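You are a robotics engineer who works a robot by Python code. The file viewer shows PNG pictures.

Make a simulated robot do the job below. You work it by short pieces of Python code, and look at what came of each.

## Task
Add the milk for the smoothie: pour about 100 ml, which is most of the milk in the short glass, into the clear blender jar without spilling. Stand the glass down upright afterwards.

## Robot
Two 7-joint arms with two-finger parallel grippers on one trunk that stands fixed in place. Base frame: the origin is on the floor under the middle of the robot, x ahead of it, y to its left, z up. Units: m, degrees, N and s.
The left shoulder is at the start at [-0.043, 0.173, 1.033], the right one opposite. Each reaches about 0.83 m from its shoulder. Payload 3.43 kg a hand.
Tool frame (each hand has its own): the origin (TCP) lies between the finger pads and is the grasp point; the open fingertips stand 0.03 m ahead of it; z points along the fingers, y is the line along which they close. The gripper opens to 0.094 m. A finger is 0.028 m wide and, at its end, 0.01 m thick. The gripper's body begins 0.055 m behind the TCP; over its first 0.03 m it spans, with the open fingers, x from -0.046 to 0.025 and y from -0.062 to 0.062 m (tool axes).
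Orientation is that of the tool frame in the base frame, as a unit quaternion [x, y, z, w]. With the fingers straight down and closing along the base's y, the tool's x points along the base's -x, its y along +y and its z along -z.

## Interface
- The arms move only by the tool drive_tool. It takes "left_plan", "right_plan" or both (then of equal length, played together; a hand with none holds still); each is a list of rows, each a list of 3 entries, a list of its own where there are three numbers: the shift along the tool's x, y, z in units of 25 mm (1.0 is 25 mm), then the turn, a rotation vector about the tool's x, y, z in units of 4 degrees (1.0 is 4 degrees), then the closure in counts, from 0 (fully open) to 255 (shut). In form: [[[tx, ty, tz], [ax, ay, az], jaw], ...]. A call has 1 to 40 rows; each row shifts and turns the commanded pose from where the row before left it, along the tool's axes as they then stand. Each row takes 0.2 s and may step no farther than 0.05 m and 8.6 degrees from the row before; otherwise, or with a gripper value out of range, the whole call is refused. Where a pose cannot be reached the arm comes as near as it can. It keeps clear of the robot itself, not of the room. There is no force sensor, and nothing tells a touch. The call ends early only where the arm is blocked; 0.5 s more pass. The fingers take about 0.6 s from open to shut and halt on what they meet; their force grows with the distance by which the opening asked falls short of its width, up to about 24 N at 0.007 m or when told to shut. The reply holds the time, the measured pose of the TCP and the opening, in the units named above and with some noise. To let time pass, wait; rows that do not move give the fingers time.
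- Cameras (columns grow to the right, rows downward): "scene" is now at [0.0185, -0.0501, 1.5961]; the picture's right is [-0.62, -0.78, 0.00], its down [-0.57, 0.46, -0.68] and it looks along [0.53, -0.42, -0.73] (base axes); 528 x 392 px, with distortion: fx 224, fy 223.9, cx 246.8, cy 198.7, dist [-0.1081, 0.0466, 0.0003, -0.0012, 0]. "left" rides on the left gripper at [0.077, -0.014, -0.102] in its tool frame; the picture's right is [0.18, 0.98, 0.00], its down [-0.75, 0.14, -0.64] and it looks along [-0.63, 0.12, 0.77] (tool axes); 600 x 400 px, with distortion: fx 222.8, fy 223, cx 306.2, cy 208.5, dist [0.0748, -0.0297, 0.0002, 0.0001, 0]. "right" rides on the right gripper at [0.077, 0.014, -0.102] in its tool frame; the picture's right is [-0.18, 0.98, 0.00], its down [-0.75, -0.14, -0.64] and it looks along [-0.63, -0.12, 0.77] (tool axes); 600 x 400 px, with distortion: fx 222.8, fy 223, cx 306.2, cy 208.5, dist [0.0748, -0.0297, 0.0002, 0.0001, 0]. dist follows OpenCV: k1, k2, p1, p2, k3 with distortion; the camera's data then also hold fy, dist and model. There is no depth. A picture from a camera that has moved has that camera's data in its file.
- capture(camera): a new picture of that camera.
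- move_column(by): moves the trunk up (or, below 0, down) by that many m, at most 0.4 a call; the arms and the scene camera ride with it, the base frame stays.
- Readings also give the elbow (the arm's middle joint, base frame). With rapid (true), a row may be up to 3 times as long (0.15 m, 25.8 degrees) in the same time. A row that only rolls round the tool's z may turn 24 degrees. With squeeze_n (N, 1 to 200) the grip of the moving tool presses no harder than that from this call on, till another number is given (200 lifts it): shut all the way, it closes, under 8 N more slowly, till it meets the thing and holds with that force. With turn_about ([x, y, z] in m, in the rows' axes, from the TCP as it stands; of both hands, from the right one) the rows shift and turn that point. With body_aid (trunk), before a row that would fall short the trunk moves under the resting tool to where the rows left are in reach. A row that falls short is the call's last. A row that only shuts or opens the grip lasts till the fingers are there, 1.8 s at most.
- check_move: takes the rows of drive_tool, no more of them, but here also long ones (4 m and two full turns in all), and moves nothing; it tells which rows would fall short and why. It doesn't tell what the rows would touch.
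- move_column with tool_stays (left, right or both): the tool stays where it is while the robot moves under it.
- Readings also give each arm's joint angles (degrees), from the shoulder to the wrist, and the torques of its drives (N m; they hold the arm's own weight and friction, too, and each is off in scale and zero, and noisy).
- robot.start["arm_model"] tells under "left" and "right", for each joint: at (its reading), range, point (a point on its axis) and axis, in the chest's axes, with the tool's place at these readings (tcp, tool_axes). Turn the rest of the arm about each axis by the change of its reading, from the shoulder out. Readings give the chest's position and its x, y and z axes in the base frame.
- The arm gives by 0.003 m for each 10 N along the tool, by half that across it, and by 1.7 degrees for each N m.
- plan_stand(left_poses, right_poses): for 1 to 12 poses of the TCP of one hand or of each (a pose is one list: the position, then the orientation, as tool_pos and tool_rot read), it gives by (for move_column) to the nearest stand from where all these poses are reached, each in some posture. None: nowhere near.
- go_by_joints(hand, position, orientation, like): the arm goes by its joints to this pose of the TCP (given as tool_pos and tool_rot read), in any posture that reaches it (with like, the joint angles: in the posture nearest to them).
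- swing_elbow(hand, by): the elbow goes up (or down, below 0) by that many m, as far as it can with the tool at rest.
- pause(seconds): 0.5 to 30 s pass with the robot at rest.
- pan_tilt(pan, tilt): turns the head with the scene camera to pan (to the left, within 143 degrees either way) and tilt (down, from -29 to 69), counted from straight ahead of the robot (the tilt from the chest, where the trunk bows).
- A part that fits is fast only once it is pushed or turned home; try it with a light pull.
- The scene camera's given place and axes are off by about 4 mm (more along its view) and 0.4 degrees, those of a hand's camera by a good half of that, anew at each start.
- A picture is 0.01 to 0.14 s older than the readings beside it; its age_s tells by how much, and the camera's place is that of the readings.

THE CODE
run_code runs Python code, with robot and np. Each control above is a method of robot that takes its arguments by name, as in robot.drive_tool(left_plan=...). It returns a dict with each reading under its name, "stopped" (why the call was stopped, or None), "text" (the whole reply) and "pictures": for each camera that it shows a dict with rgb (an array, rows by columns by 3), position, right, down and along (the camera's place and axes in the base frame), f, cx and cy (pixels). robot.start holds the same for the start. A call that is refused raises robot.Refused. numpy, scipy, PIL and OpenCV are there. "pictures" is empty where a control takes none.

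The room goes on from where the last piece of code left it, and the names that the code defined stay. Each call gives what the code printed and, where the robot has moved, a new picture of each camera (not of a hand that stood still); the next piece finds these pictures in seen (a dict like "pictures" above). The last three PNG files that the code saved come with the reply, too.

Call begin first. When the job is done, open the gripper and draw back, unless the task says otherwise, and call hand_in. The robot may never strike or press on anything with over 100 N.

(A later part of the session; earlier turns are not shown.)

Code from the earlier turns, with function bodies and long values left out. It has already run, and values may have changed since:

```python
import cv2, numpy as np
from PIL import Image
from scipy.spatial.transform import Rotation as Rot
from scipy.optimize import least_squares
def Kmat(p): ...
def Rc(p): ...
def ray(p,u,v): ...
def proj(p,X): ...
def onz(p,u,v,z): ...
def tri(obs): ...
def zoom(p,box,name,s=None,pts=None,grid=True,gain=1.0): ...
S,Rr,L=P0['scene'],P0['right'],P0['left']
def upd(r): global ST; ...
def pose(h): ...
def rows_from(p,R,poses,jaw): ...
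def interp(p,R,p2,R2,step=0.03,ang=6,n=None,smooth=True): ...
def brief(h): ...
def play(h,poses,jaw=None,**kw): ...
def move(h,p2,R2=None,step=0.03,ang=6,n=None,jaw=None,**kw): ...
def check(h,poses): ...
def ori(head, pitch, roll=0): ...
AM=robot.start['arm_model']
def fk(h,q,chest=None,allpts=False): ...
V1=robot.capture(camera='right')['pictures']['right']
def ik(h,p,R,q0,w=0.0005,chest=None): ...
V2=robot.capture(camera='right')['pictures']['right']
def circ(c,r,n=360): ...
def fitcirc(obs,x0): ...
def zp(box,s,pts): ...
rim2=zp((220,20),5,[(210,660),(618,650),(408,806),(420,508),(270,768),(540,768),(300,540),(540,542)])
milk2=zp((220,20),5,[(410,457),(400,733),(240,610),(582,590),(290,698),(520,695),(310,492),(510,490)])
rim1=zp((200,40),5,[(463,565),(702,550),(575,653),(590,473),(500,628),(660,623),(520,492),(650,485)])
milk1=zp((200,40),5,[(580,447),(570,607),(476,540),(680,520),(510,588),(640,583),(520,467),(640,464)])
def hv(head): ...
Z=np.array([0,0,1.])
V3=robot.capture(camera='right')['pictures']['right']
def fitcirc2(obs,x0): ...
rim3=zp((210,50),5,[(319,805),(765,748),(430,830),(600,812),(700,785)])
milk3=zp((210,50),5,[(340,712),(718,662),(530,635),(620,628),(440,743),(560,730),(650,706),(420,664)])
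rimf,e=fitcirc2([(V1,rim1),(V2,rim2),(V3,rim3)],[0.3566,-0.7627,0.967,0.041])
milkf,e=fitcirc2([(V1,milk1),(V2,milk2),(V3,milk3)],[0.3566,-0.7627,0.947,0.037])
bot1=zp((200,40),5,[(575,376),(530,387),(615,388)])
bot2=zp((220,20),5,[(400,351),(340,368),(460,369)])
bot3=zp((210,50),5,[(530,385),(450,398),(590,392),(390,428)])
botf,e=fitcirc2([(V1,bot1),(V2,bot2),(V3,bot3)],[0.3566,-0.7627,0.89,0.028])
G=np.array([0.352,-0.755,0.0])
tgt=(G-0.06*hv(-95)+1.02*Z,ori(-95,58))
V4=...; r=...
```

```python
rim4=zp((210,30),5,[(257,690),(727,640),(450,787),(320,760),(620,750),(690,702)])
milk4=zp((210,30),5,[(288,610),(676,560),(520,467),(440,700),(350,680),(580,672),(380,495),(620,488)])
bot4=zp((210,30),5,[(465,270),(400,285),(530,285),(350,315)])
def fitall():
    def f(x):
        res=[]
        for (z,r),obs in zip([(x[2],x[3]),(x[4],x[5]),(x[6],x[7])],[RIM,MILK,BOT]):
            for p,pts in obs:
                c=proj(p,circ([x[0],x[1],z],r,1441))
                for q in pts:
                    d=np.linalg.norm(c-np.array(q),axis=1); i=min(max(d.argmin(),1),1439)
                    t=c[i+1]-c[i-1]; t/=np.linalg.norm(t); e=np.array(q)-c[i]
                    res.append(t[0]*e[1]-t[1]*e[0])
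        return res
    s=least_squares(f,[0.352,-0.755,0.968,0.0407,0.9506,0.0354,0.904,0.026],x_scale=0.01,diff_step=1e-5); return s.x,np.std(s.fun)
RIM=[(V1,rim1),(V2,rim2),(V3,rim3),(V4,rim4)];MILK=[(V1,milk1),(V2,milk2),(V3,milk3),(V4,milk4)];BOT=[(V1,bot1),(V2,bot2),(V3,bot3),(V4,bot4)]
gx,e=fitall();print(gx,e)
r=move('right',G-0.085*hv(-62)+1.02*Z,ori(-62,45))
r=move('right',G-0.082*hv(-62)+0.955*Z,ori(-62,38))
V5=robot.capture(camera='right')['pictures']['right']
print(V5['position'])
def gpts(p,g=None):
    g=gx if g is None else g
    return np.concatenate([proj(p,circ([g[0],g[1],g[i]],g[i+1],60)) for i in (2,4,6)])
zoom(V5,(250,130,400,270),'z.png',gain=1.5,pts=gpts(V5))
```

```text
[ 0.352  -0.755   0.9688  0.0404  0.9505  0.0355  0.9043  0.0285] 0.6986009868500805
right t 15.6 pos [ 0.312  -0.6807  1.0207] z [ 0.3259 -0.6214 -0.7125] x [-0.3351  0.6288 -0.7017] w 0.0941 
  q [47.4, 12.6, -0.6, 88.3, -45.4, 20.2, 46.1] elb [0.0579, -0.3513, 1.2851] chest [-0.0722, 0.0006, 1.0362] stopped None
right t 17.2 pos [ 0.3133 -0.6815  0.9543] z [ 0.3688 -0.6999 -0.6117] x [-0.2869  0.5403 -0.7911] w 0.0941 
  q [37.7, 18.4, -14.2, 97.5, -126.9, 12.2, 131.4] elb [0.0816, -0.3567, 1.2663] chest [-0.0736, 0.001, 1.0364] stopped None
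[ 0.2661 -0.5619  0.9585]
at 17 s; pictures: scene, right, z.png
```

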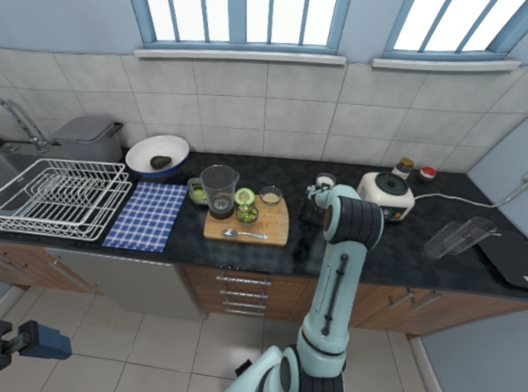

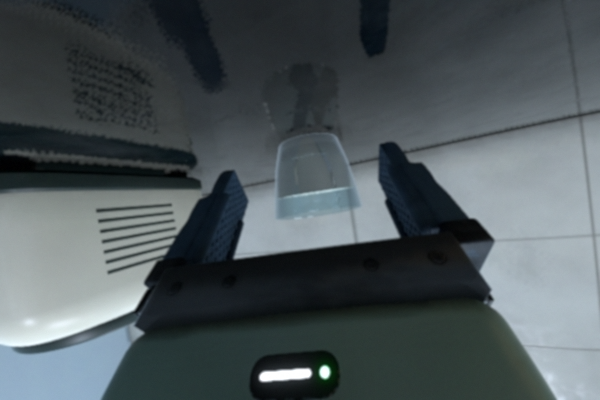

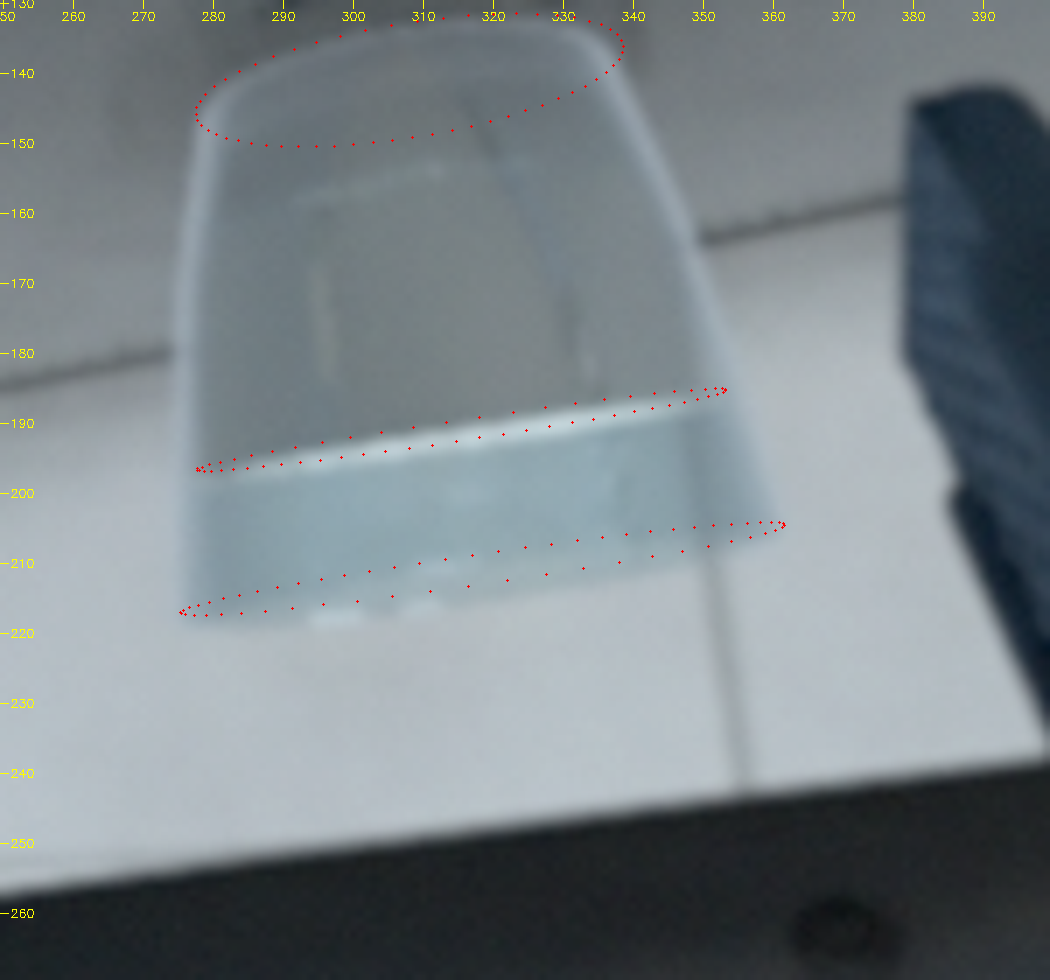

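```python
def rz(p,u,v,c):
    o,d=ray(p,u,v); s=-((o[:2]-c[:2])@d[:2])/(d[:2]@d[:2]); X=o+s*d
    return round(float(np.linalg.norm(X[:2]-c[:2])),4),round(float(X[2]),4)
def nearz(p,u,v,c,r):
    o,d=ray(p,u,v); s=-((o[:2]-c[:2])@d[:2])/(d[:2]@d[:2]); X=o+s*d
    m=np.linalg.norm(X[:2]-c[:2]); return (o+(s-np.sqrt(r*r-m*m)/np.linalg.norm(d[:2]))*d)[2]
c=gx[:2]
for q in zp((250,130),7,[(200,112),(188,180),(176,270),(174,350),(179,470),(182,560),(184,625)]): print('L',rz(V5,*q,c))
for q in zp((250,130),7,[(612,45),(650,120),(695,220),(722,300),(750,400),(770,480),(783,538)]): print('R',rz(V5,*q,c))
for q in zp((260,110),8,[(180,245),(152,330),(133,430),(121,540),(110,680),(106,810)]): print('L3',rz(V3,*q,c))
for q in zp((260,110),8,[(620,192),(665,275),(712,370),(752,480),(797,600),(826,715)]): print('R3',rz(V3,*q,c))
for p,box,s,pts in [(V3,(260,110),8,[(430,137),(440,202)]),(V4,(210,30),5,[(465,270),(462,312)])]:
    for q in zp(box,s,pts): print([round(nearz(p,*q,c,r),4) for r in (0.024,0.026,0.028)])
zoom(V5,(265,122,350,180),'z.png',gain=1.0)
im=np.array(Image.open('z.png')).astype(float); im=np.clip((im-45)*3.2,0,255).astype(np.uint8); Image.fromarray(im).save('z.png')
```

```text
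L (0.0279, 0.904)
L (0.0309, 0.9126)
L (0.0342, 0.9241)
L (0.0361, 0.9344)
L (0.0378, 0.9501)
L (0.0392, 0.9619)
L (0.0402, 0.9704)
R (0.0271, 0.904)
R (0.0306, 0.9145)
R (0.0345, 0.9282)
R (0.0365, 0.9389)
R (0.0383, 0.9522)
R (0.0393, 0.9628)
R (0.0399, 0.9704)
L3 (0.0264, 0.8991)
L3 (0.0309, 0.91)
L3 (0.0343, 0.9227)
L3 (0.037, 0.9364)
L3 (0.0398, 0.9532)
L3 (0.0416, 0.9684)
R3 (0.0275, 0.9008)
R3 (0.0313, 0.9125)
R3 (0.0349, 0.9255)
R3 (0.0374, 0.9396)
R3 (0.0402, 0.9546)
R3 (0.0413, 0.9682)
[np.float64(0.9015), np.float64(0.9027), np.float64(0.9039)]
[np.float64(0.9092), np.float64(0.9103), np.float64(0.9114)]
[np.float64(0.8993), np.float64(0.9015), np.float64(0.9037)]
[np.float64(0.9084), np.float64(0.9105), np.float64(0.9125)]
at 17 s; pictures: z.png
```

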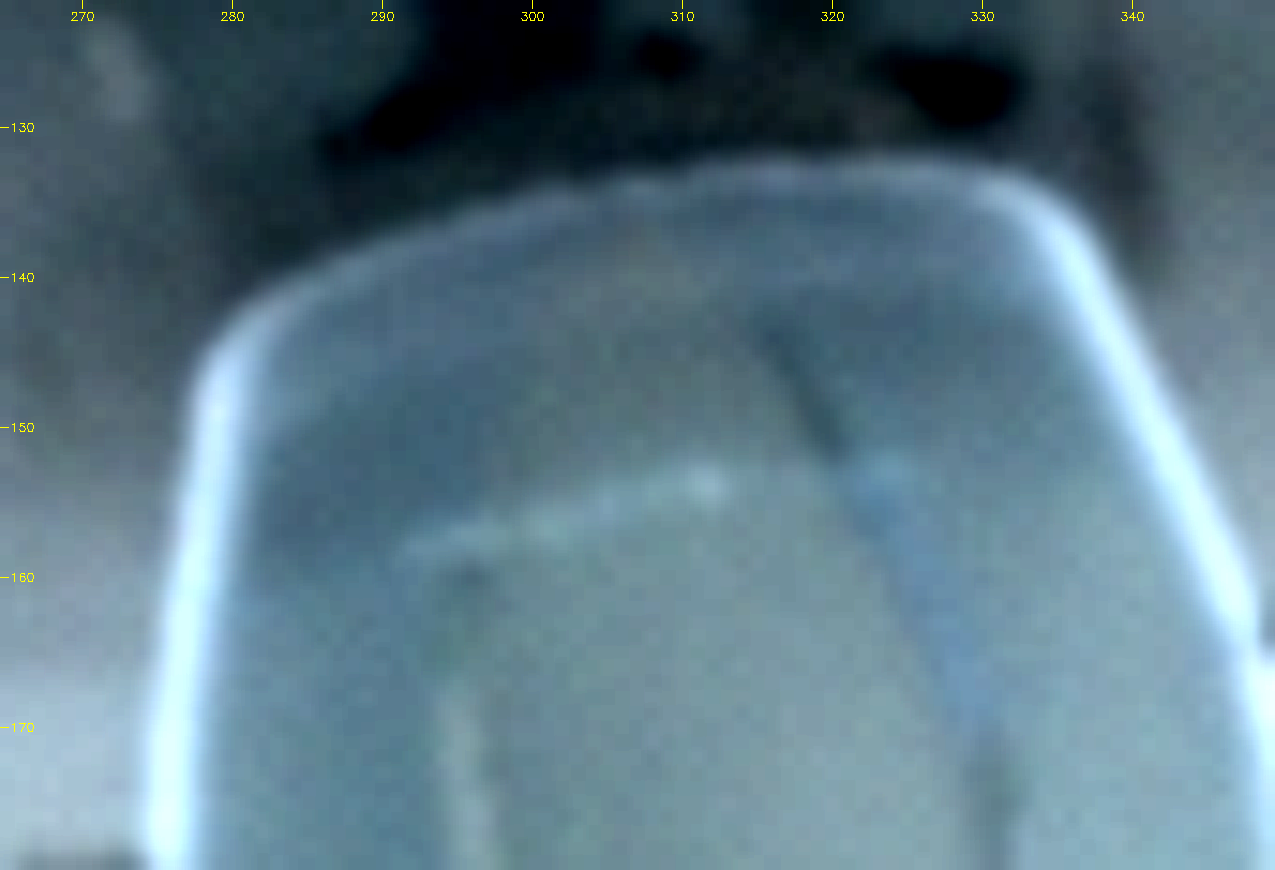

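```python
p,R=pose('right')
r=move('right',G-0.11*hv(-62)+1.03*Z,ori(-62,48))
r=move('right',[0.30,-0.55,1.22],ori(-30,70))
J=np.array([0.51,-0.325,0])
r=move('right',J-0.10*hv(5)+1.22*Z,ori(5,75))
J1=robot.capture(camera='right')['pictures']['right']
zoom(J1,(180,0,440,260),'z.png',gain=1.3)
```

```text
right t 19.0 pos [ 0.3    -0.6588  1.029 ] z [ 0.3222 -0.5884 -0.7416] x [-0.3491  0.6543 -0.6708] w 0.0941 
  q [44.8, 8.5, -2.8, 92.2, -39.1, 21.9, 40.5] elb [0.0433, -0.3387, 1.3007] chest [-0.0735, 0.001, 1.0367] stopped None
right t 21.8 pos [ 0.3008 -0.5481  1.2209] z [ 0.2936 -0.1749 -0.9398] x [-0.8132  0.4712 -0.3417] w 0.0941 
  q [43.5, 4.4, 7.8, 54.5, -9.2, 83.7, -11.6] elb [0.0374, -0.3149, 1.3124] chest [-0.0734, 0.001, 1.0367] stopped None
right t 24.8 pos [ 0.4096 -0.3365  1.2214] z [ 0.2609  0.0255 -0.965 ] x [-0.9613 -0.0853 -0.2621] w 0.0941 
  q [18.7, 11.2, 23.2, 56.1, -22.9, 91.4, -10.7] elb [0.0832, -0.2964, 1.3056] chest [-0.0734, 0.001, 1.0367] stopped None
at 25 s; pictures: scene, right, z.png
```

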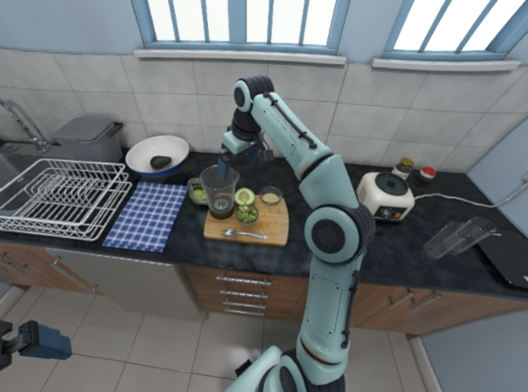

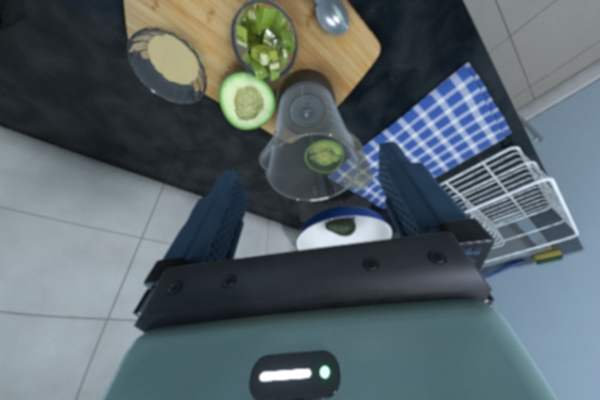

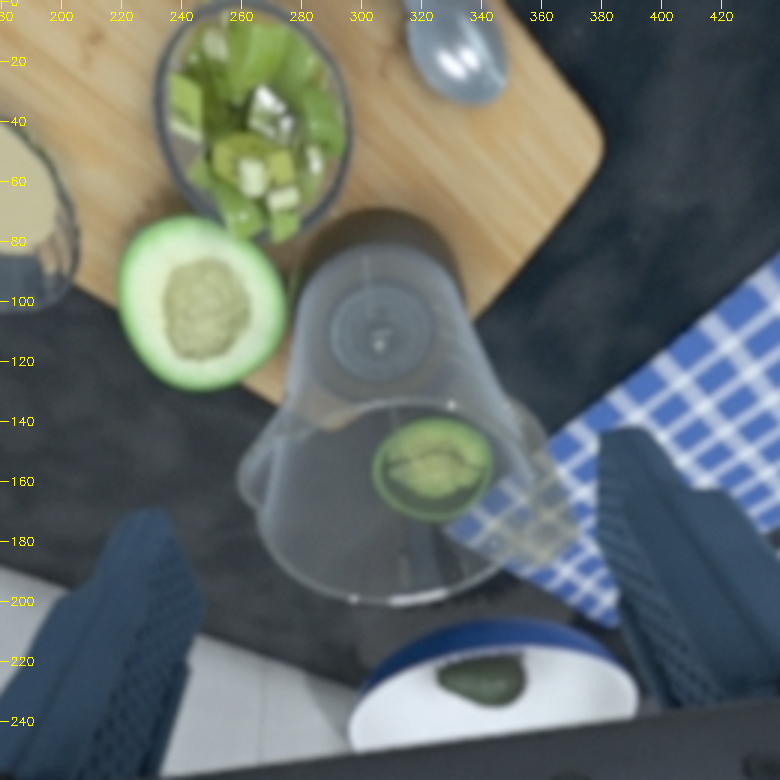

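```python
zoom(J1,(240,60,390,215),'z1.png',gain=1.3)
r=move('right',J-0.13*hv(-45)+1.17*Z,ori(-45,62))
J2=robot.capture(camera='right')['pictures']['right']
zoom(J2,(220,30,410,220),'z2.png',gain=1.3)
zoom(S,(180,155,260,225),'z3.png',gain=1.3)
```

```text
right t 28.2 pos [ 0.4185 -0.2315  1.171 ] z [ 0.3242 -0.3284 -0.8872] x [-0.6259  0.6288 -0.4614] w 0.0941 
  q [0.8, 9.1, 24.9, 83.9, -50.8, 80.3, 70.7] elb [0.0774, -0.27, 1.3215] chest [-0.0734, 0.001, 1.0367] stopped None
at 28 s; pictures: scene, right, z1.png, z2.png, z3.png
```

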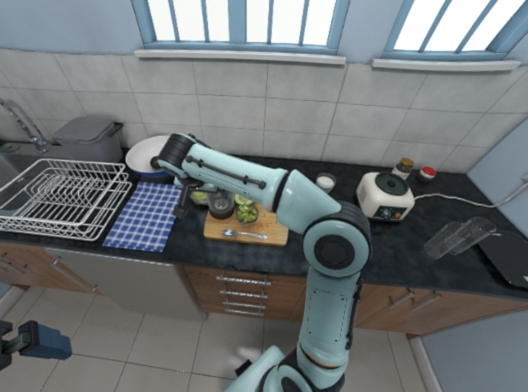

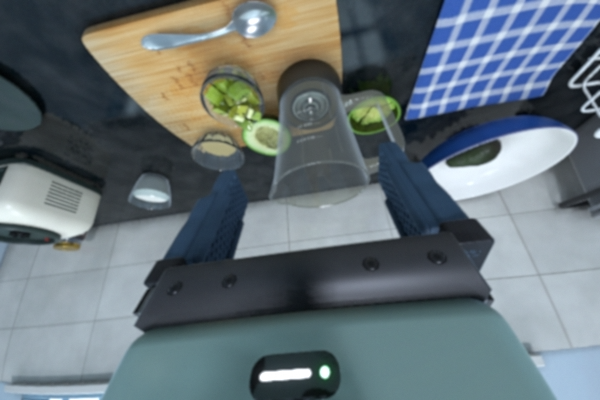

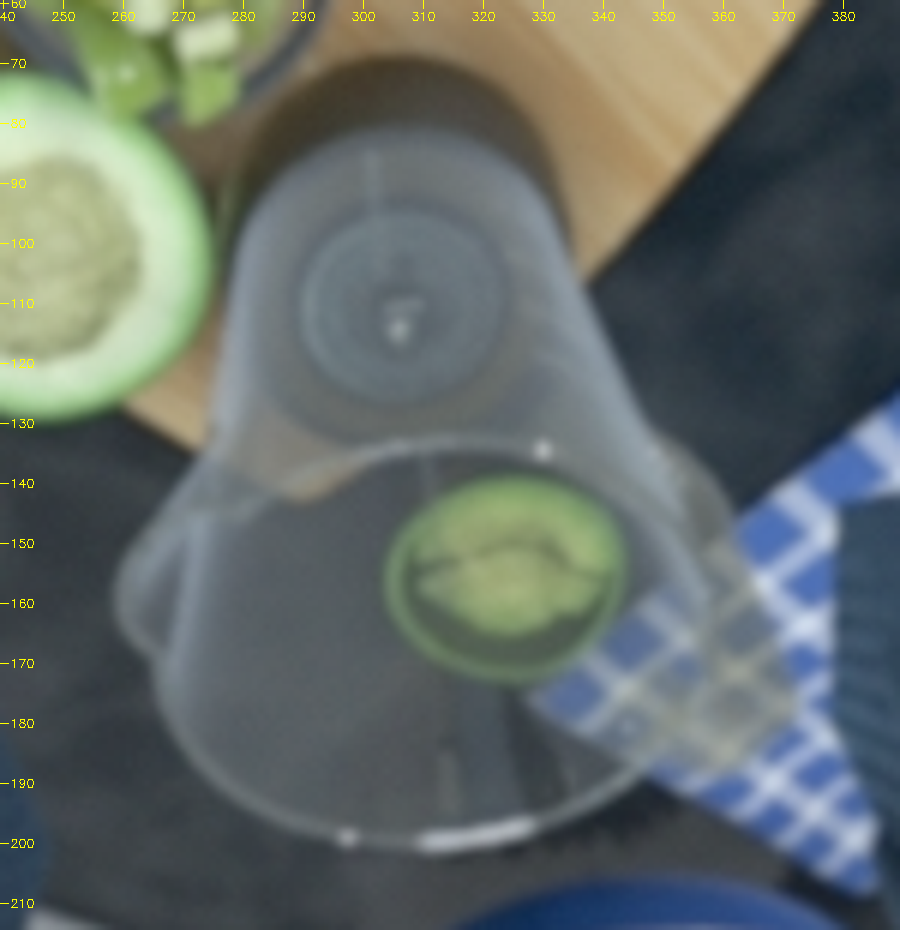

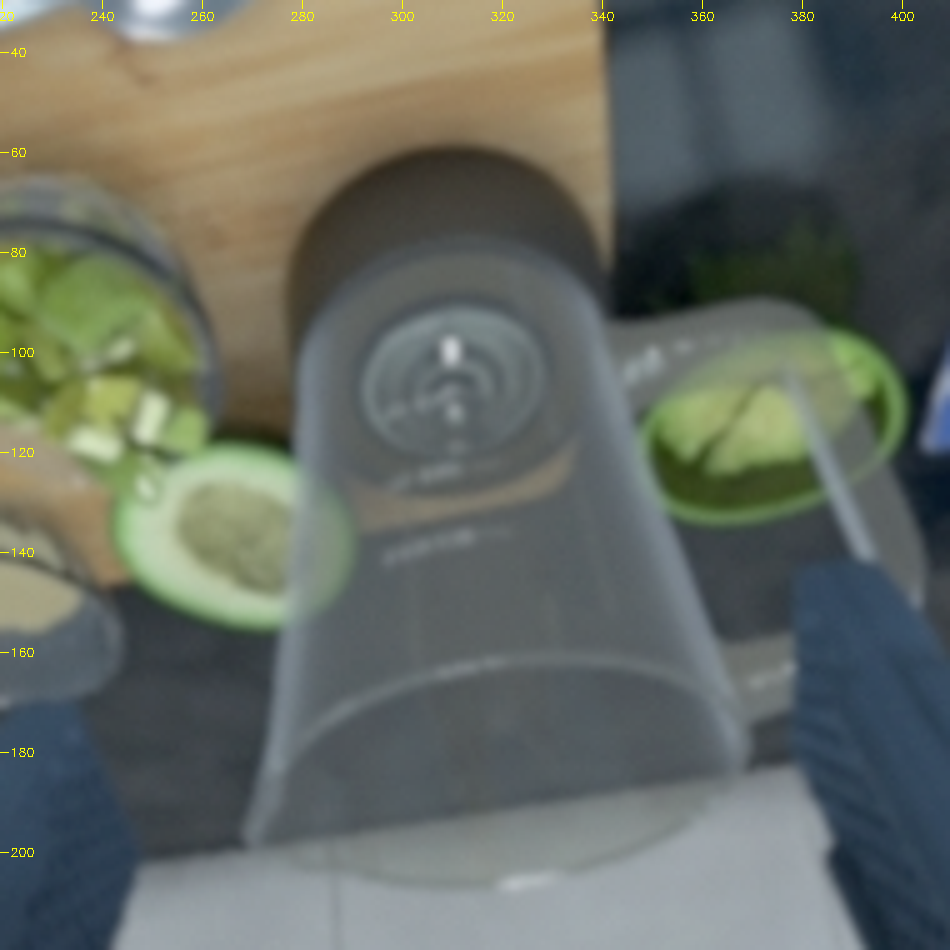

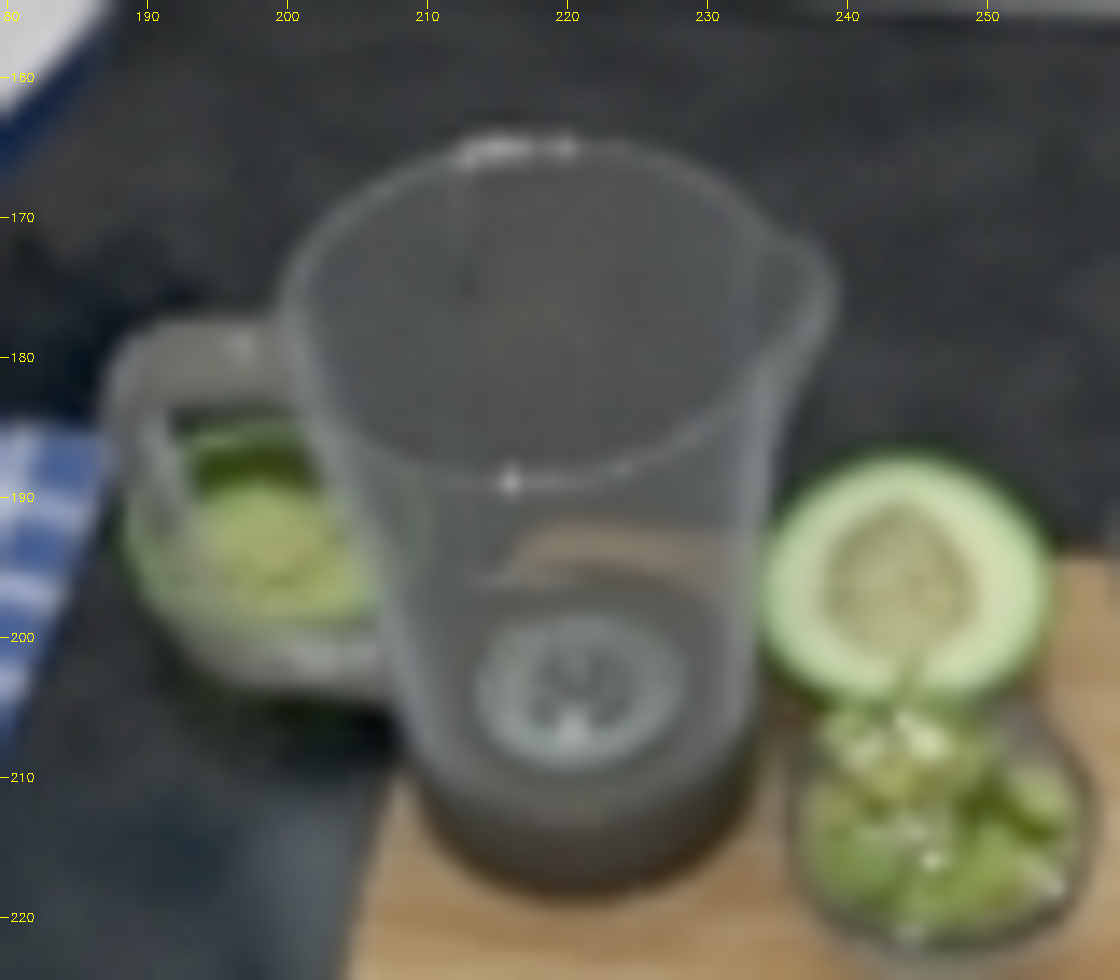

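```python
jr1=zp((240,60),6,[(160,690),(200,768),(280,822),(348,838),(480,836),(600,795),(450,442),(360,453),(543,452),(620,490),(700,590)])
jr2=zp((220,30),5,[(530,660),(440,672),(350,708),(290,755),(620,662),(700,692),(745,745),(530,883),(420,884),(640,852)])
jrs=zp((180,155),14,[(288,310),(330,235),(400,182),(500,148),(565,147),(660,160),(740,205),(512,483),(625,468),(700,430),(420,474)])
jrim,e=fitcirc2([(J1,jr1),(J2,jr2),(S,jrs)],[0.51,-0.325,1.1,0.06]);print(jrim,e)
jd1=zp((240,60),6,[(303,310),(400,207),(508,300),(400,403)]);jd2=zp((220,30),5,[(364,385),(455,305),(543,375),(450,458)]);jds=zp((180,155),14,[(478,695),(590,617),(683,685),(575,770)])
jd,e=fitcirc2([(J1,jd1),(J2,jd2),(S,jds)],[0.51,-0.325,0.96,0.03]);print(jd,e)
print('glass seen from J2',proj(J2,[[gx[0],gx[1],gx[2]]]))
zoom(J2,(110,160,190,225),'z1.png',gain=1.3,pts=gpts(J2))
zoom(J2,(220,30,410,220),'z2.png',gain=1.3,pts=np.r_[proj(J2,circ(jrim[:3],jrim[3],60)),proj(J2,circ(jd[:3],jd[3],60))])
```

```text
[ 0.5251 -0.3331  1.0918  0.0606] [-0.4  0.4  0.7  0.1 -0.1  0.5 -0.  -0.1  0.3 -0.4 -0.3 -0.   0.4  0.1
  0.3  0.1 -1.  -0.4  0.1 -0.4 -0.2  1.2  0.6  0.4  0.2 -0.3 -0.5 -1.1
  0.6  0.3 -0.3  1.2]
[ 0.522  -0.331   0.955   0.0279] [ 0.4 -0.4  0.1  0.9  0.2  0.3 -1.3 -0.1  1.4 -0.4 -1.3  0.6]
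glass seen from J2 [[151.0587 202.2007]]
at 28 s; pictures: z1.png, z2.png
```

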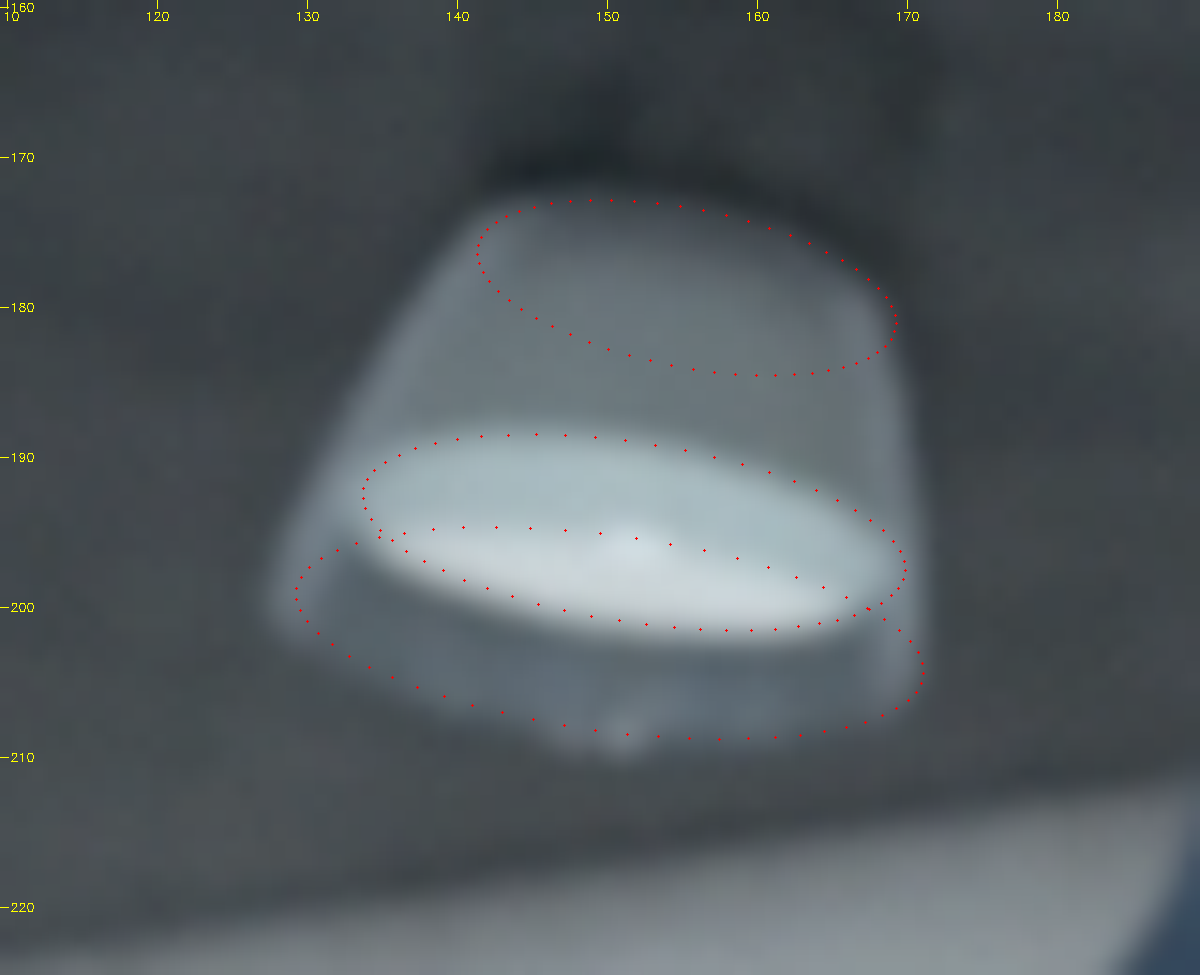

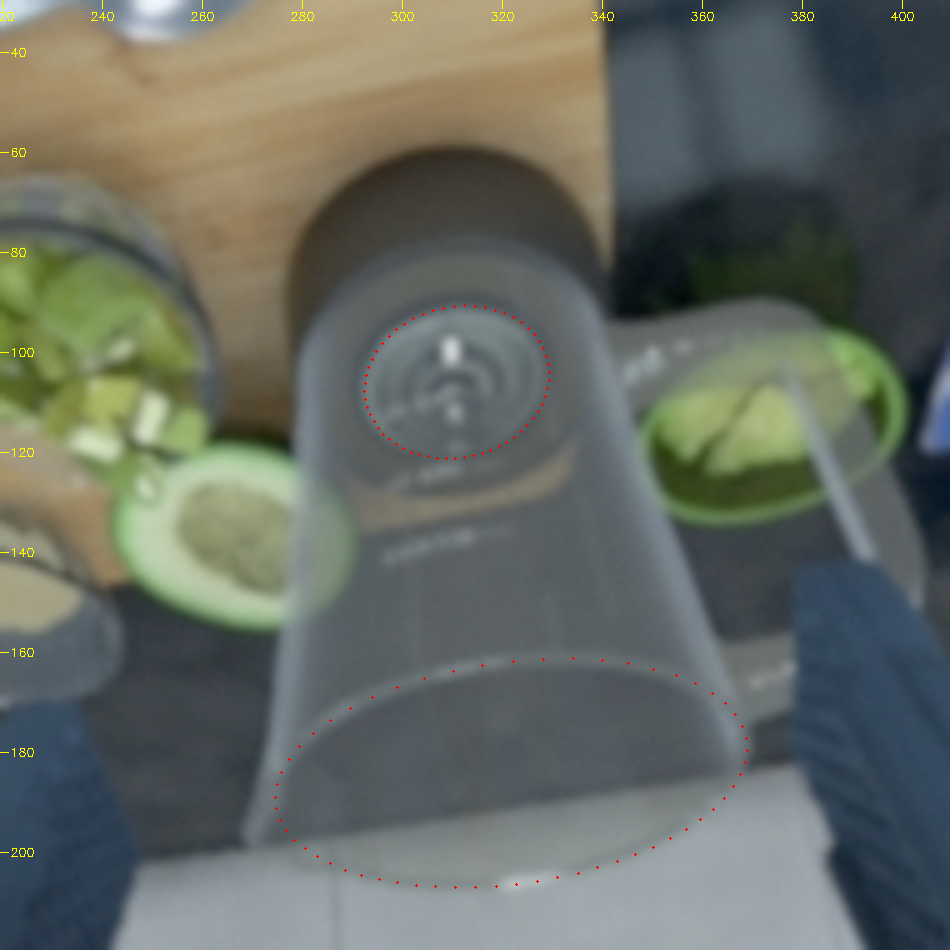

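```python
J=np.array([0.5245,-0.3327,0]); JZ=1.092; JR=0.0606
PIT=25; HG=-60
ZT=0.942   # TCP height at the grasp
AHEAD=0.007
def grasp_pose(head=HG): return G-AHEAD*hv(head)+ZT*Z, ori(head,PIT,180)
RIMH=0.969-ZT; RIMR=0.0405
def pour_pose(head,tilt,lip):
    # lip: world place of the left point of the rim
    left=hv(head+90); Rt=Rot.from_rotvec(-np.radians(tilt)*hv(head))
    off=AHEAD*hv(head)+RIMH*Z+RIMR*left
    return np.array(lip)-Rt.apply(off), Rt*ori(head,PIT,180)
for HP in(-45,-30,-15):
    print('HP',HP)
    q=np.array([52,33,0,83,15,-22,160.])
    path=[grasp_pose(),(G+1.05*Z,ori(HG,PIT,180)),(G+1.17*Z,ori(HG,PIT,180))]
    a=path[-1]; b=pour_pose(HP,0,J+1.2*Z); path+=interp(*a,*b,n=4,smooth=False)
    for t in (20,40,60,75): path.append(pour_pose(HP,t,J+1.15*Z))
    for p,R in path:
        q,e=ik('right',p,R,q); print(np.round(p,3),np.round(q),round(e,4),np.round(fk('right',q,allpts=True)[2][[3,5]],2).tolist())
```

```text
HP -45
[ 0.348 -0.749  0.942] [ 50.  31.  -4.  83.  21. -20. 158.] 0.0 [[0.1, -0.4, 1.21], [0.26, -0.59, 1.03]]
[ 0.352 -0.755  1.05 ] [ 31.  24. -28.  77.  30.  -4. 156.] 0.0 [[0.11, -0.36, 1.25], [0.26, -0.59, 1.14]]
[ 0.352 -0.755  1.17 ] [ 15.  22. -52.  63.  22.  16. 171.] 0.0 [[0.11, -0.33, 1.27], [0.26, -0.59, 1.26]]
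[ 0.387 -0.655  1.171] [-24.  22. -84.  82.  25.  10. 171.] 0.0 [[0.12, -0.26, 1.3], [0.28, -0.5, 1.26]]
[ 0.421 -0.556  1.172] [ -48.   31. -101.   93.   32.    9.  171.] 0.0 [[0.12, -0.18, 1.31], [0.31, -0.41, 1.26]]
[ 0.456 -0.456  1.172] [ -58.   44. -108.   97.   42.   12.  171.] 0.0 [[0.13, -0.1, 1.3], [0.33, -0.32, 1.26]]
[ 0.491 -0.356  1.173] [ -62.   61. -113.   97.   56.   22.  171.] 0.0 [[0.14, -0.02, 1.25], [0.36, -0.23, 1.26]]
[ 0.486 -0.361  1.138] [ -58.   69. -113.   98.   49.   22.  167.] 0.0 [[0.16, 0.0, 1.21], [0.38, -0.21, 1.22]]
[ 0.485 -0.362  1.155] [ -54.   76. -117.   94.   40.   27.  163.] 0.0 [[0.18, 0.01, 1.17], [0.39, -0.19, 1.22]]
[ 0.489 -0.359  1.172] [ -51.   82. -121.   90.   32.   30.  157.] 0.0 [[0.19, 0.02, 1.15], [0.41, -0.17, 1.22]]
[ 0.494 -0.354  1.182] [ -49.   85. -123.   88.   26.   30.  152.] 0.0 [[0.2, 0.02, 1.12], [0.42, -0.16, 1.2]]
HP -30
[ 0.348 -0.749  0.942] [ 50.  31.  -4.  83.  21. -20. 158.] 0.0 [[0.1, -0.4, 1.21], [0.26, -0.59, 1.03]]
[ 0.352 -0.755  1.05 ] [ 31.  24. -28.  77.  30.  -4. 156.] 0.0 [[0.11, -0.36, 1.25], [0.26, -0.59, 1.14]]
[ 0.352 -0.755  1.17 ] [ 15.  22. -52.  63.  22.  16. 171.] 0.0 [[0.11, -0.33, 1.27], [0.26, -0.59, 1.26]]
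[ 0.389 -0.657  1.171] [-20.  17. -75.  82.  18.   9. 171.] 0.0 [[0.1, -0.27, 1.31], [0.28, -0.51, 1.26]]
[ 0.425 -0.56   1.172] [-50.  20. -95.  93.  19.   5. 171.] 0.0 [[0.09, -0.22, 1.33], [0.29, -0.43, 1.26]]
[ 0.462 -0.462  1.172] [ -64.   25. -101.   99.   22.    4.  171.] 0.0 [[0.08, -0.18, 1.33], [0.31, -0.35, 1.26]]
[ 0.498 -0.364  1.173] [-70.  32. -99. 100.  27.   5. 171.] 0.0 [[0.08, -0.13, 1.33], [0.34, -0.27, 1.26]]
[ 0.495 -0.37   1.138] [-64.  43. -98. 103.  22.   1. 167.] 0.0 [[0.11, -0.09, 1.3], [0.35, -0.25, 1.22]]
[ 0.494 -0.371  1.155] [ -62.   54. -103.  101.   17.    5.  163.] 0.0 [[0.13, -0.04, 1.27], [0.36, -0.23, 1.22]]
[ 0.497 -0.367  1.172] [ -60.   64. -108.   99.   12.    6.  159.] 0.0 [[0.15, -0.01, 1.23], [0.37, -0.21, 1.22]]
[ 0.5   -0.361  1.182] [ -58.   71. -111.   99.    8.    6.  155.] 0.0 [[0.16, 0.01, 1.2], [0.38, -0.2, 1.2]]
HP -15
[ 0.348 -0.749  0.942] [ 50.  31.  -4.  83.  21. -20. 158.] 0.0 [[0.1, -0.4, 1.21], [0.26, -0.59, 1.03]]
[ 0.352 -0.755  1.05 ] [ 31.  24. -28.  77.  30.  -4. 156.] 0.0 [[0.11, -0.36, 1.25], [0.26, -0.59, 1.14]]
[ 0.352 -0.755  1.17 ] [ 15.  22. -52.  63.  22.  16. 171.] 0.0 [[0.11, -0.33, 1.27], [0.26, -0.59, 1.26]]
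[ 0.391 -0.659  1.171] [-11.  12. -62.  81.  12.   8. 170.] 0.0 [[0.08, -0.29, 1.31], [0.27, -0.52, 1.26]]
[ 0.43  -0.563  1.172] [-46.   9. -85.  92.   8.   5. 170.] 0.0 [[0.05, -0.27, 1.33], [0.28, -0.45, 1.26]]
[ 0.468 -0.466  1.172] [-66.  10. -95.  97.   6.   4. 168.] 0.0 [[0.05, -0.25, 1.34], [0.3, -0.38, 1.26]]
[ 0.507 -0.37   1.173] [-66.  11. -84.  98.   6.   3. 167.] 0.0 [[0.05, -0.24, 1.34], [0.33, -0.32, 1.26]]
[ 0.505 -0.377  1.138] [-62.  22. -86. 104.   2.  -6. 162.] 0.0 [[0.08, -0.19, 1.33], [0.33, -0.3, 1.22]]
[ 0.505 -0.378  1.155] [-64.  34. -95. 104.  -0.  -7. 158.] 0.0 [[0.1, -0.13, 1.32], [0.34, -0.28, 1.22]]
[ 0.506 -0.373  1.172] [ -63.   47. -101.  104.   -2.  -10.  154.] 0.0 [[0.12, -0.07, 1.29], [0.35, -0.25, 1.22]]
[ 0.508 -0.366  1.182] [ -62.   57. -105.  105.   -2.  -14.  150.] 0.0 [[0.14, -0.03, 1.26], [0.35, -0.24, 1.2]]
at 28 s; pictures: none, as the robot has not moved
```

```python
def ik2(h,p,R,q0,q3):
    rg=np.array(AM[h]['range'])
    def f(q):
        a,b=fk(h,q); return np.r_[(a-p)*10,(b.inv()*R).as_rotvec(),0.02*np.radians(q[2]-q3),0.0003*np.radians(q-q0)]
    s=least_squares(f,np.clip(q0,rg[:,0]+1.1,rg[:,1]-1.1),bounds=(rg[:,0]+1,rg[:,1]-1),x_scale=50)
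    return s.x,np.linalg.norm(s.fun[:6])
for HG_,HP in((-75,-40),(-80,-35)):
    print(HG_,HP)
    q=np.array([52,33,0,83,40,-22,130.])
    path=[(G-0.1*hv(HG_)+1.1*Z,ori(HG_,PIT,180)),(G-0.1*hv(HG_)+0.96*Z,ori(HG_,PIT,180)),grasp_pose(HG_),(G+1.0*Z,ori(HG_,PIT,180)),(G+1.05*Z,ori(HG_,PIT,180)),(G+1.17*Z,ori(HG_,PIT,180))]
    a=path[-1]; b=pour_pose(HP,0,J+1.2*Z); path+=interp(*a,*b,n=4,smooth=False)
    for t in (20,40,60,75): path.append(pour_pose(HP,t,J+1.15*Z))
    for p,R in path:
        q,e=ik2('right',p,R,q,5); print(np.round(p,3),np.round(q),round(e,4),np.round(fk('right',q,allpts=True)[2][[3,5]],2).tolist())
print('seed bowl',onz(J2,218,155,0.96),onz(J1,166,66,0.96), tri([(J2,218,155),(J1,167,67),(S,270.8,194.5)]))
print('board corner',tri([(J2,84,38),(S,285,245),(Rr,329,170)]),onz(V1,427,52,0.915))
```

```text
-75 -40
[ 0.326 -0.658  1.1  ] [ 41.   8.   5.  95.  79. -38. 107.] 0.0 [[0.05, -0.33, 1.3], [0.28, -0.48, 1.19]]
[ 0.326 -0.658  0.96 ] [ 44.  21.   5. 102.  53. -44. 137.] 0.0 [[0.09, -0.37, 1.25], [0.28, -0.48, 1.05]]
[ 0.35  -0.748  0.942] [ 50.  34.   5.  78.  59. -34. 126.] 0.0 [[0.11, -0.41, 1.2], [0.3, -0.57, 1.03]]
[ 0.352 -0.755  1.   ] [ 49.  29.   5.  75.  71. -31. 112.] 0.0 [[0.1, -0.39, 1.22], [0.3, -0.58, 1.09]]
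[ 0.352 -0.755  1.05 ] [ 48.  25.   5.  73.  83. -30.  99.] 0.0 [[0.1, -0.38, 1.24], [0.3, -0.58, 1.14]]
[ 0.352 -0.755  1.17 ] [ 45.  21.   5.  58. 112. -36.  65.] 0.0 [[0.09, -0.37, 1.26], [0.3, -0.58, 1.26]]
[ 0.387 -0.656  1.171] [ 36.  10.   5.  79.  98. -35.  79.] 0.0 [[0.06, -0.33, 1.3], [0.31, -0.49, 1.26]]
[ 0.423 -0.557  1.172] [ 25.   4.   5.  91.  91. -38.  87.] 0.0 [[0.05, -0.3, 1.32], [0.32, -0.4, 1.26]]
[ 0.458 -0.458  1.172] [ 12.   3.   5.  97.  87. -43.  91.] 0.0 [[0.04, -0.29, 1.32], [0.34, -0.32, 1.26]]
[ 0.493 -0.359  1.173] [  0.   6.   5.  98.  85. -47.  92.] 0.0 [[0.06, -0.28, 1.32], [0.35, -0.24, 1.26]]
[ 0.489 -0.364  1.138] [ -1.  11.   5. 100.  79. -57.  83.] 0.0 [[0.09, -0.27, 1.31], [0.37, -0.22, 1.22]]
[ 0.488 -0.365  1.155] [ -3.  14.   5.  97.  78. -67.  65.] 0.0 [[0.1, -0.27, 1.31], [0.38, -0.2, 1.22]]
[ 0.491 -0.362  1.172] [ -5.  18.   5.  94.  73. -76.  48.] 0.0 [[0.12, -0.26, 1.3], [0.4, -0.18, 1.21]]
[ 0.496 -0.356  1.182] [ -6.  21.   5.  92.  69. -82.  36.] 0.0 [[0.13, -0.25, 1.29], [0.41, -0.17, 1.2]]
-80 -35
[ 0.335 -0.657  1.1  ] [ 38.  10.   5.  92.  83. -46. 105.] 0.0 [[0.06, -0.33, 1.3], [0.3, -0.47, 1.19]]
[ 0.335 -0.657  0.96 ] [ 42.  24.   5.  99.  61. -49. 133.] 0.0 [[0.1, -0.37, 1.25], [0.3, -0.47, 1.05]]
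[ 0.351 -0.748  0.942] [ 48.  36.   5.  75.  66. -38. 122.] 0.0 [[0.12, -0.4, 1.19], [0.32, -0.57, 1.03]]
[ 0.352 -0.755  1.   ] [ 47.  31.   5.  72.  76. -37. 109.] 0.0 [[0.11, -0.39, 1.21], [0.32, -0.57, 1.09]]
[ 0.352 -0.755  1.05 ] [ 46.  27.   5.  70.  86. -37.  98.] 0.0 [[0.11, -0.38, 1.23], [0.32, -0.57, 1.14]]
[ 0.352 -0.755  1.17 ] [ 43.  23.   5.  54. 109. -42.  68.] 0.0 [[0.1, -0.37, 1.25], [0.32, -0.57, 1.26]]
[ 0.388 -0.657  1.171] [ 35.  11.   5.  77.  98. -38.  81.] 0.0 [[0.07, -0.33, 1.3], [0.32, -0.48, 1.26]]
[ 0.424 -0.558  1.172] [ 25.   5.   5.  90.  91. -38.  87.] 0.0 [[0.05, -0.3, 1.32], [0.32, -0.4, 1.26]]
[ 0.46  -0.46   1.172] [ 13.   3.   5.  97.  87. -39.  89.] 0.0 [[0.04, -0.29, 1.32], [0.33, -0.33, 1.26]]
[ 0.496 -0.362  1.173] [  2.   5.   5.  99.  85. -40.  90.] 0.0 [[0.05, -0.28, 1.32], [0.34, -0.26, 1.26]]
[ 0.492 -0.367  1.138] [  2.   9.   5. 102.  77. -50.  82.] 0.0 [[0.08, -0.28, 1.32], [0.36, -0.24, 1.22]]
[ 0.491 -0.368  1.155] [ -1.  12.   5.  99.  76. -61.  64.] 0.0 [[0.09, -0.27, 1.31], [0.37, -0.22, 1.22]]
[ 0.494 -0.364  1.172] [ -4.  15.   5.  97.  71. -71.  49.] 0.0 [[0.11, -0.27, 1.3], [0.38, -0.2, 1.21]]
[ 0.498 -0.359  1.182] [ -5.  18.   5.  96.  66. -76.  38.] 0.0 [[0.12, -0.26, 1.3], [0.39, -0.18, 1.2]]
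seed bowl [ 0.4354 -0.5065  0.96  ] [ 0.4356 -0.5134  0.96  ] (array([ 0.4376, -0.5096,  0.9585]), [0.0017, 0.0036, 0.0038])
board corner (array([ 0.2575, -0.4152,  0.9139]), [0.0039, 0.0042, 0.0008]) [ 0.4203 -0.5724  0.915 ]
at 28 s; pictures: none, as the robot has not moved
```

```python
HG=-75
p,R=pose('right')
r=move('right',p+np.array([-0.03,0,0.07]))
r=move('right',[0.30,-0.56,1.24],ori(-65,55))
pt,Rt=G-0.1*hv(HG)+1.2*Z,ori(HG,PIT,180)
q,e=ik2('right',pt,Rt,np.array([41,8,5,95,79,-38,107.]),5);print(q,e)
r=upd(robot.go_by_joints(hand='right',position=pt.tolist(),orientation=Rt.as_quat().tolist(),like=q.tolist()));brief('right')
```

```text
right t 29.5 pos [ 0.3901 -0.2312  1.241 ] z [ 0.3246 -0.3282 -0.8871] x [-0.6271  0.6274 -0.4616] w 0.0941 
  q [-2.8, 6.3, 26.6, 74.9, -49.8, 91.6, 65.4] elb [0.0572, -0.2616, 1.3279] chest [-0.0734, 0.001, 1.0367] stopped None
right t 33.5 pos [ 0.2994 -0.5598  1.2394] z [ 0.2453 -0.5203 -0.818 ] x [-0.3453  0.7416 -0.5752] w 0.0941 
  q [21.1, -2.9, -5.1, 69.0, -35.0, 69.1, 35.6] elb [0.0072, -0.2927, 1.329] chest [-0.0734, 0.001, 1.0367] stopped None
[ 37.7816   2.9547   5.001   83.0843 100.2705 -41.5397  80.3342] 1.9394152981833543e-07
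right t 37.2 pos [ 0.3261 -0.6584  1.2001] z [ 0.2332 -0.8769 -0.4204] x [ 0.1072 -0.4065  0.9074] w 0.0941 
  q [21.7, 2.9, -11.9, 83.2, 101.1, -41.0, 80.4] elb [0.0336, -0.3069, 1.3191] chest [-0.0734, 0.001, 1.0367] stopped None
at 37 s; pictures: scene, right
```

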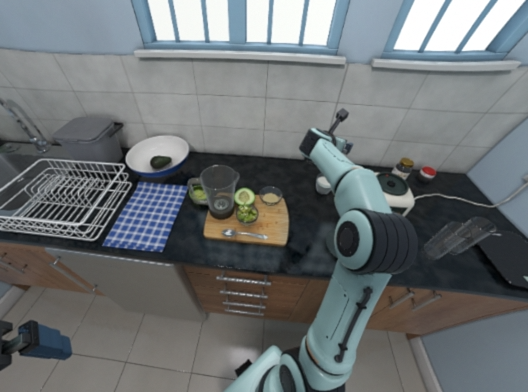

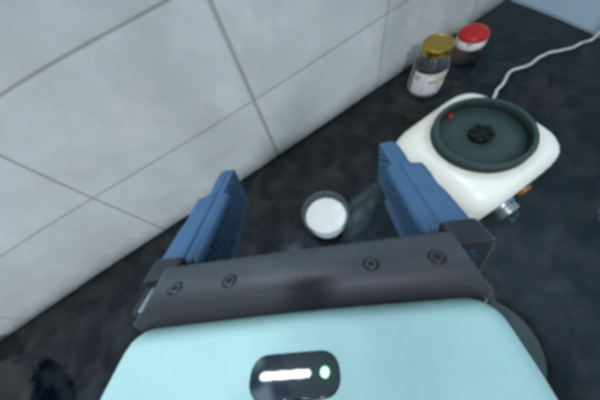

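```python
W1=seen['right']
zoom(W1,(285,175,365,255),'z1.png',gain=1.3,pts=gpts(W1))
HP=-35
path=[(G-0.1*hv(HG)+0.96*Z,ori(HG,PIT,180)),grasp_pose(HG),(G+1.17*Z,ori(HG,PIT,180)),pour_pose(HP,0,J+1.2*Z)]+[pour_pose(HP,t,J+1.15*Z) for t in (20,40,60,80)]
check('right',path)
r=move('right',G-0.095*hv(HG)+0.99*Z,ori(HG,PIT,180))
W2=robot.capture(camera='right')['pictures']['right']
zoom(W2,(230,40,410,220),'z2.png',gain=1.3,pts=gpts(W2))
```

```text
every row is in reach
right t 39.9 pos [ 0.3279 -0.663   0.9899] z [ 0.2329 -0.8777 -0.4188] x [ 0.109  -0.4044  0.9081] w 0.0941 
  q [27.1, 18.8, -15.6, 100.9, 58.8, -37.3, 136.4] elb [0.1037, -0.3398, 1.2705] chest [-0.0734, 0.001, 1.0367] stopped None
at 40 s; pictures: scene, right, z1.png, z2.png
```

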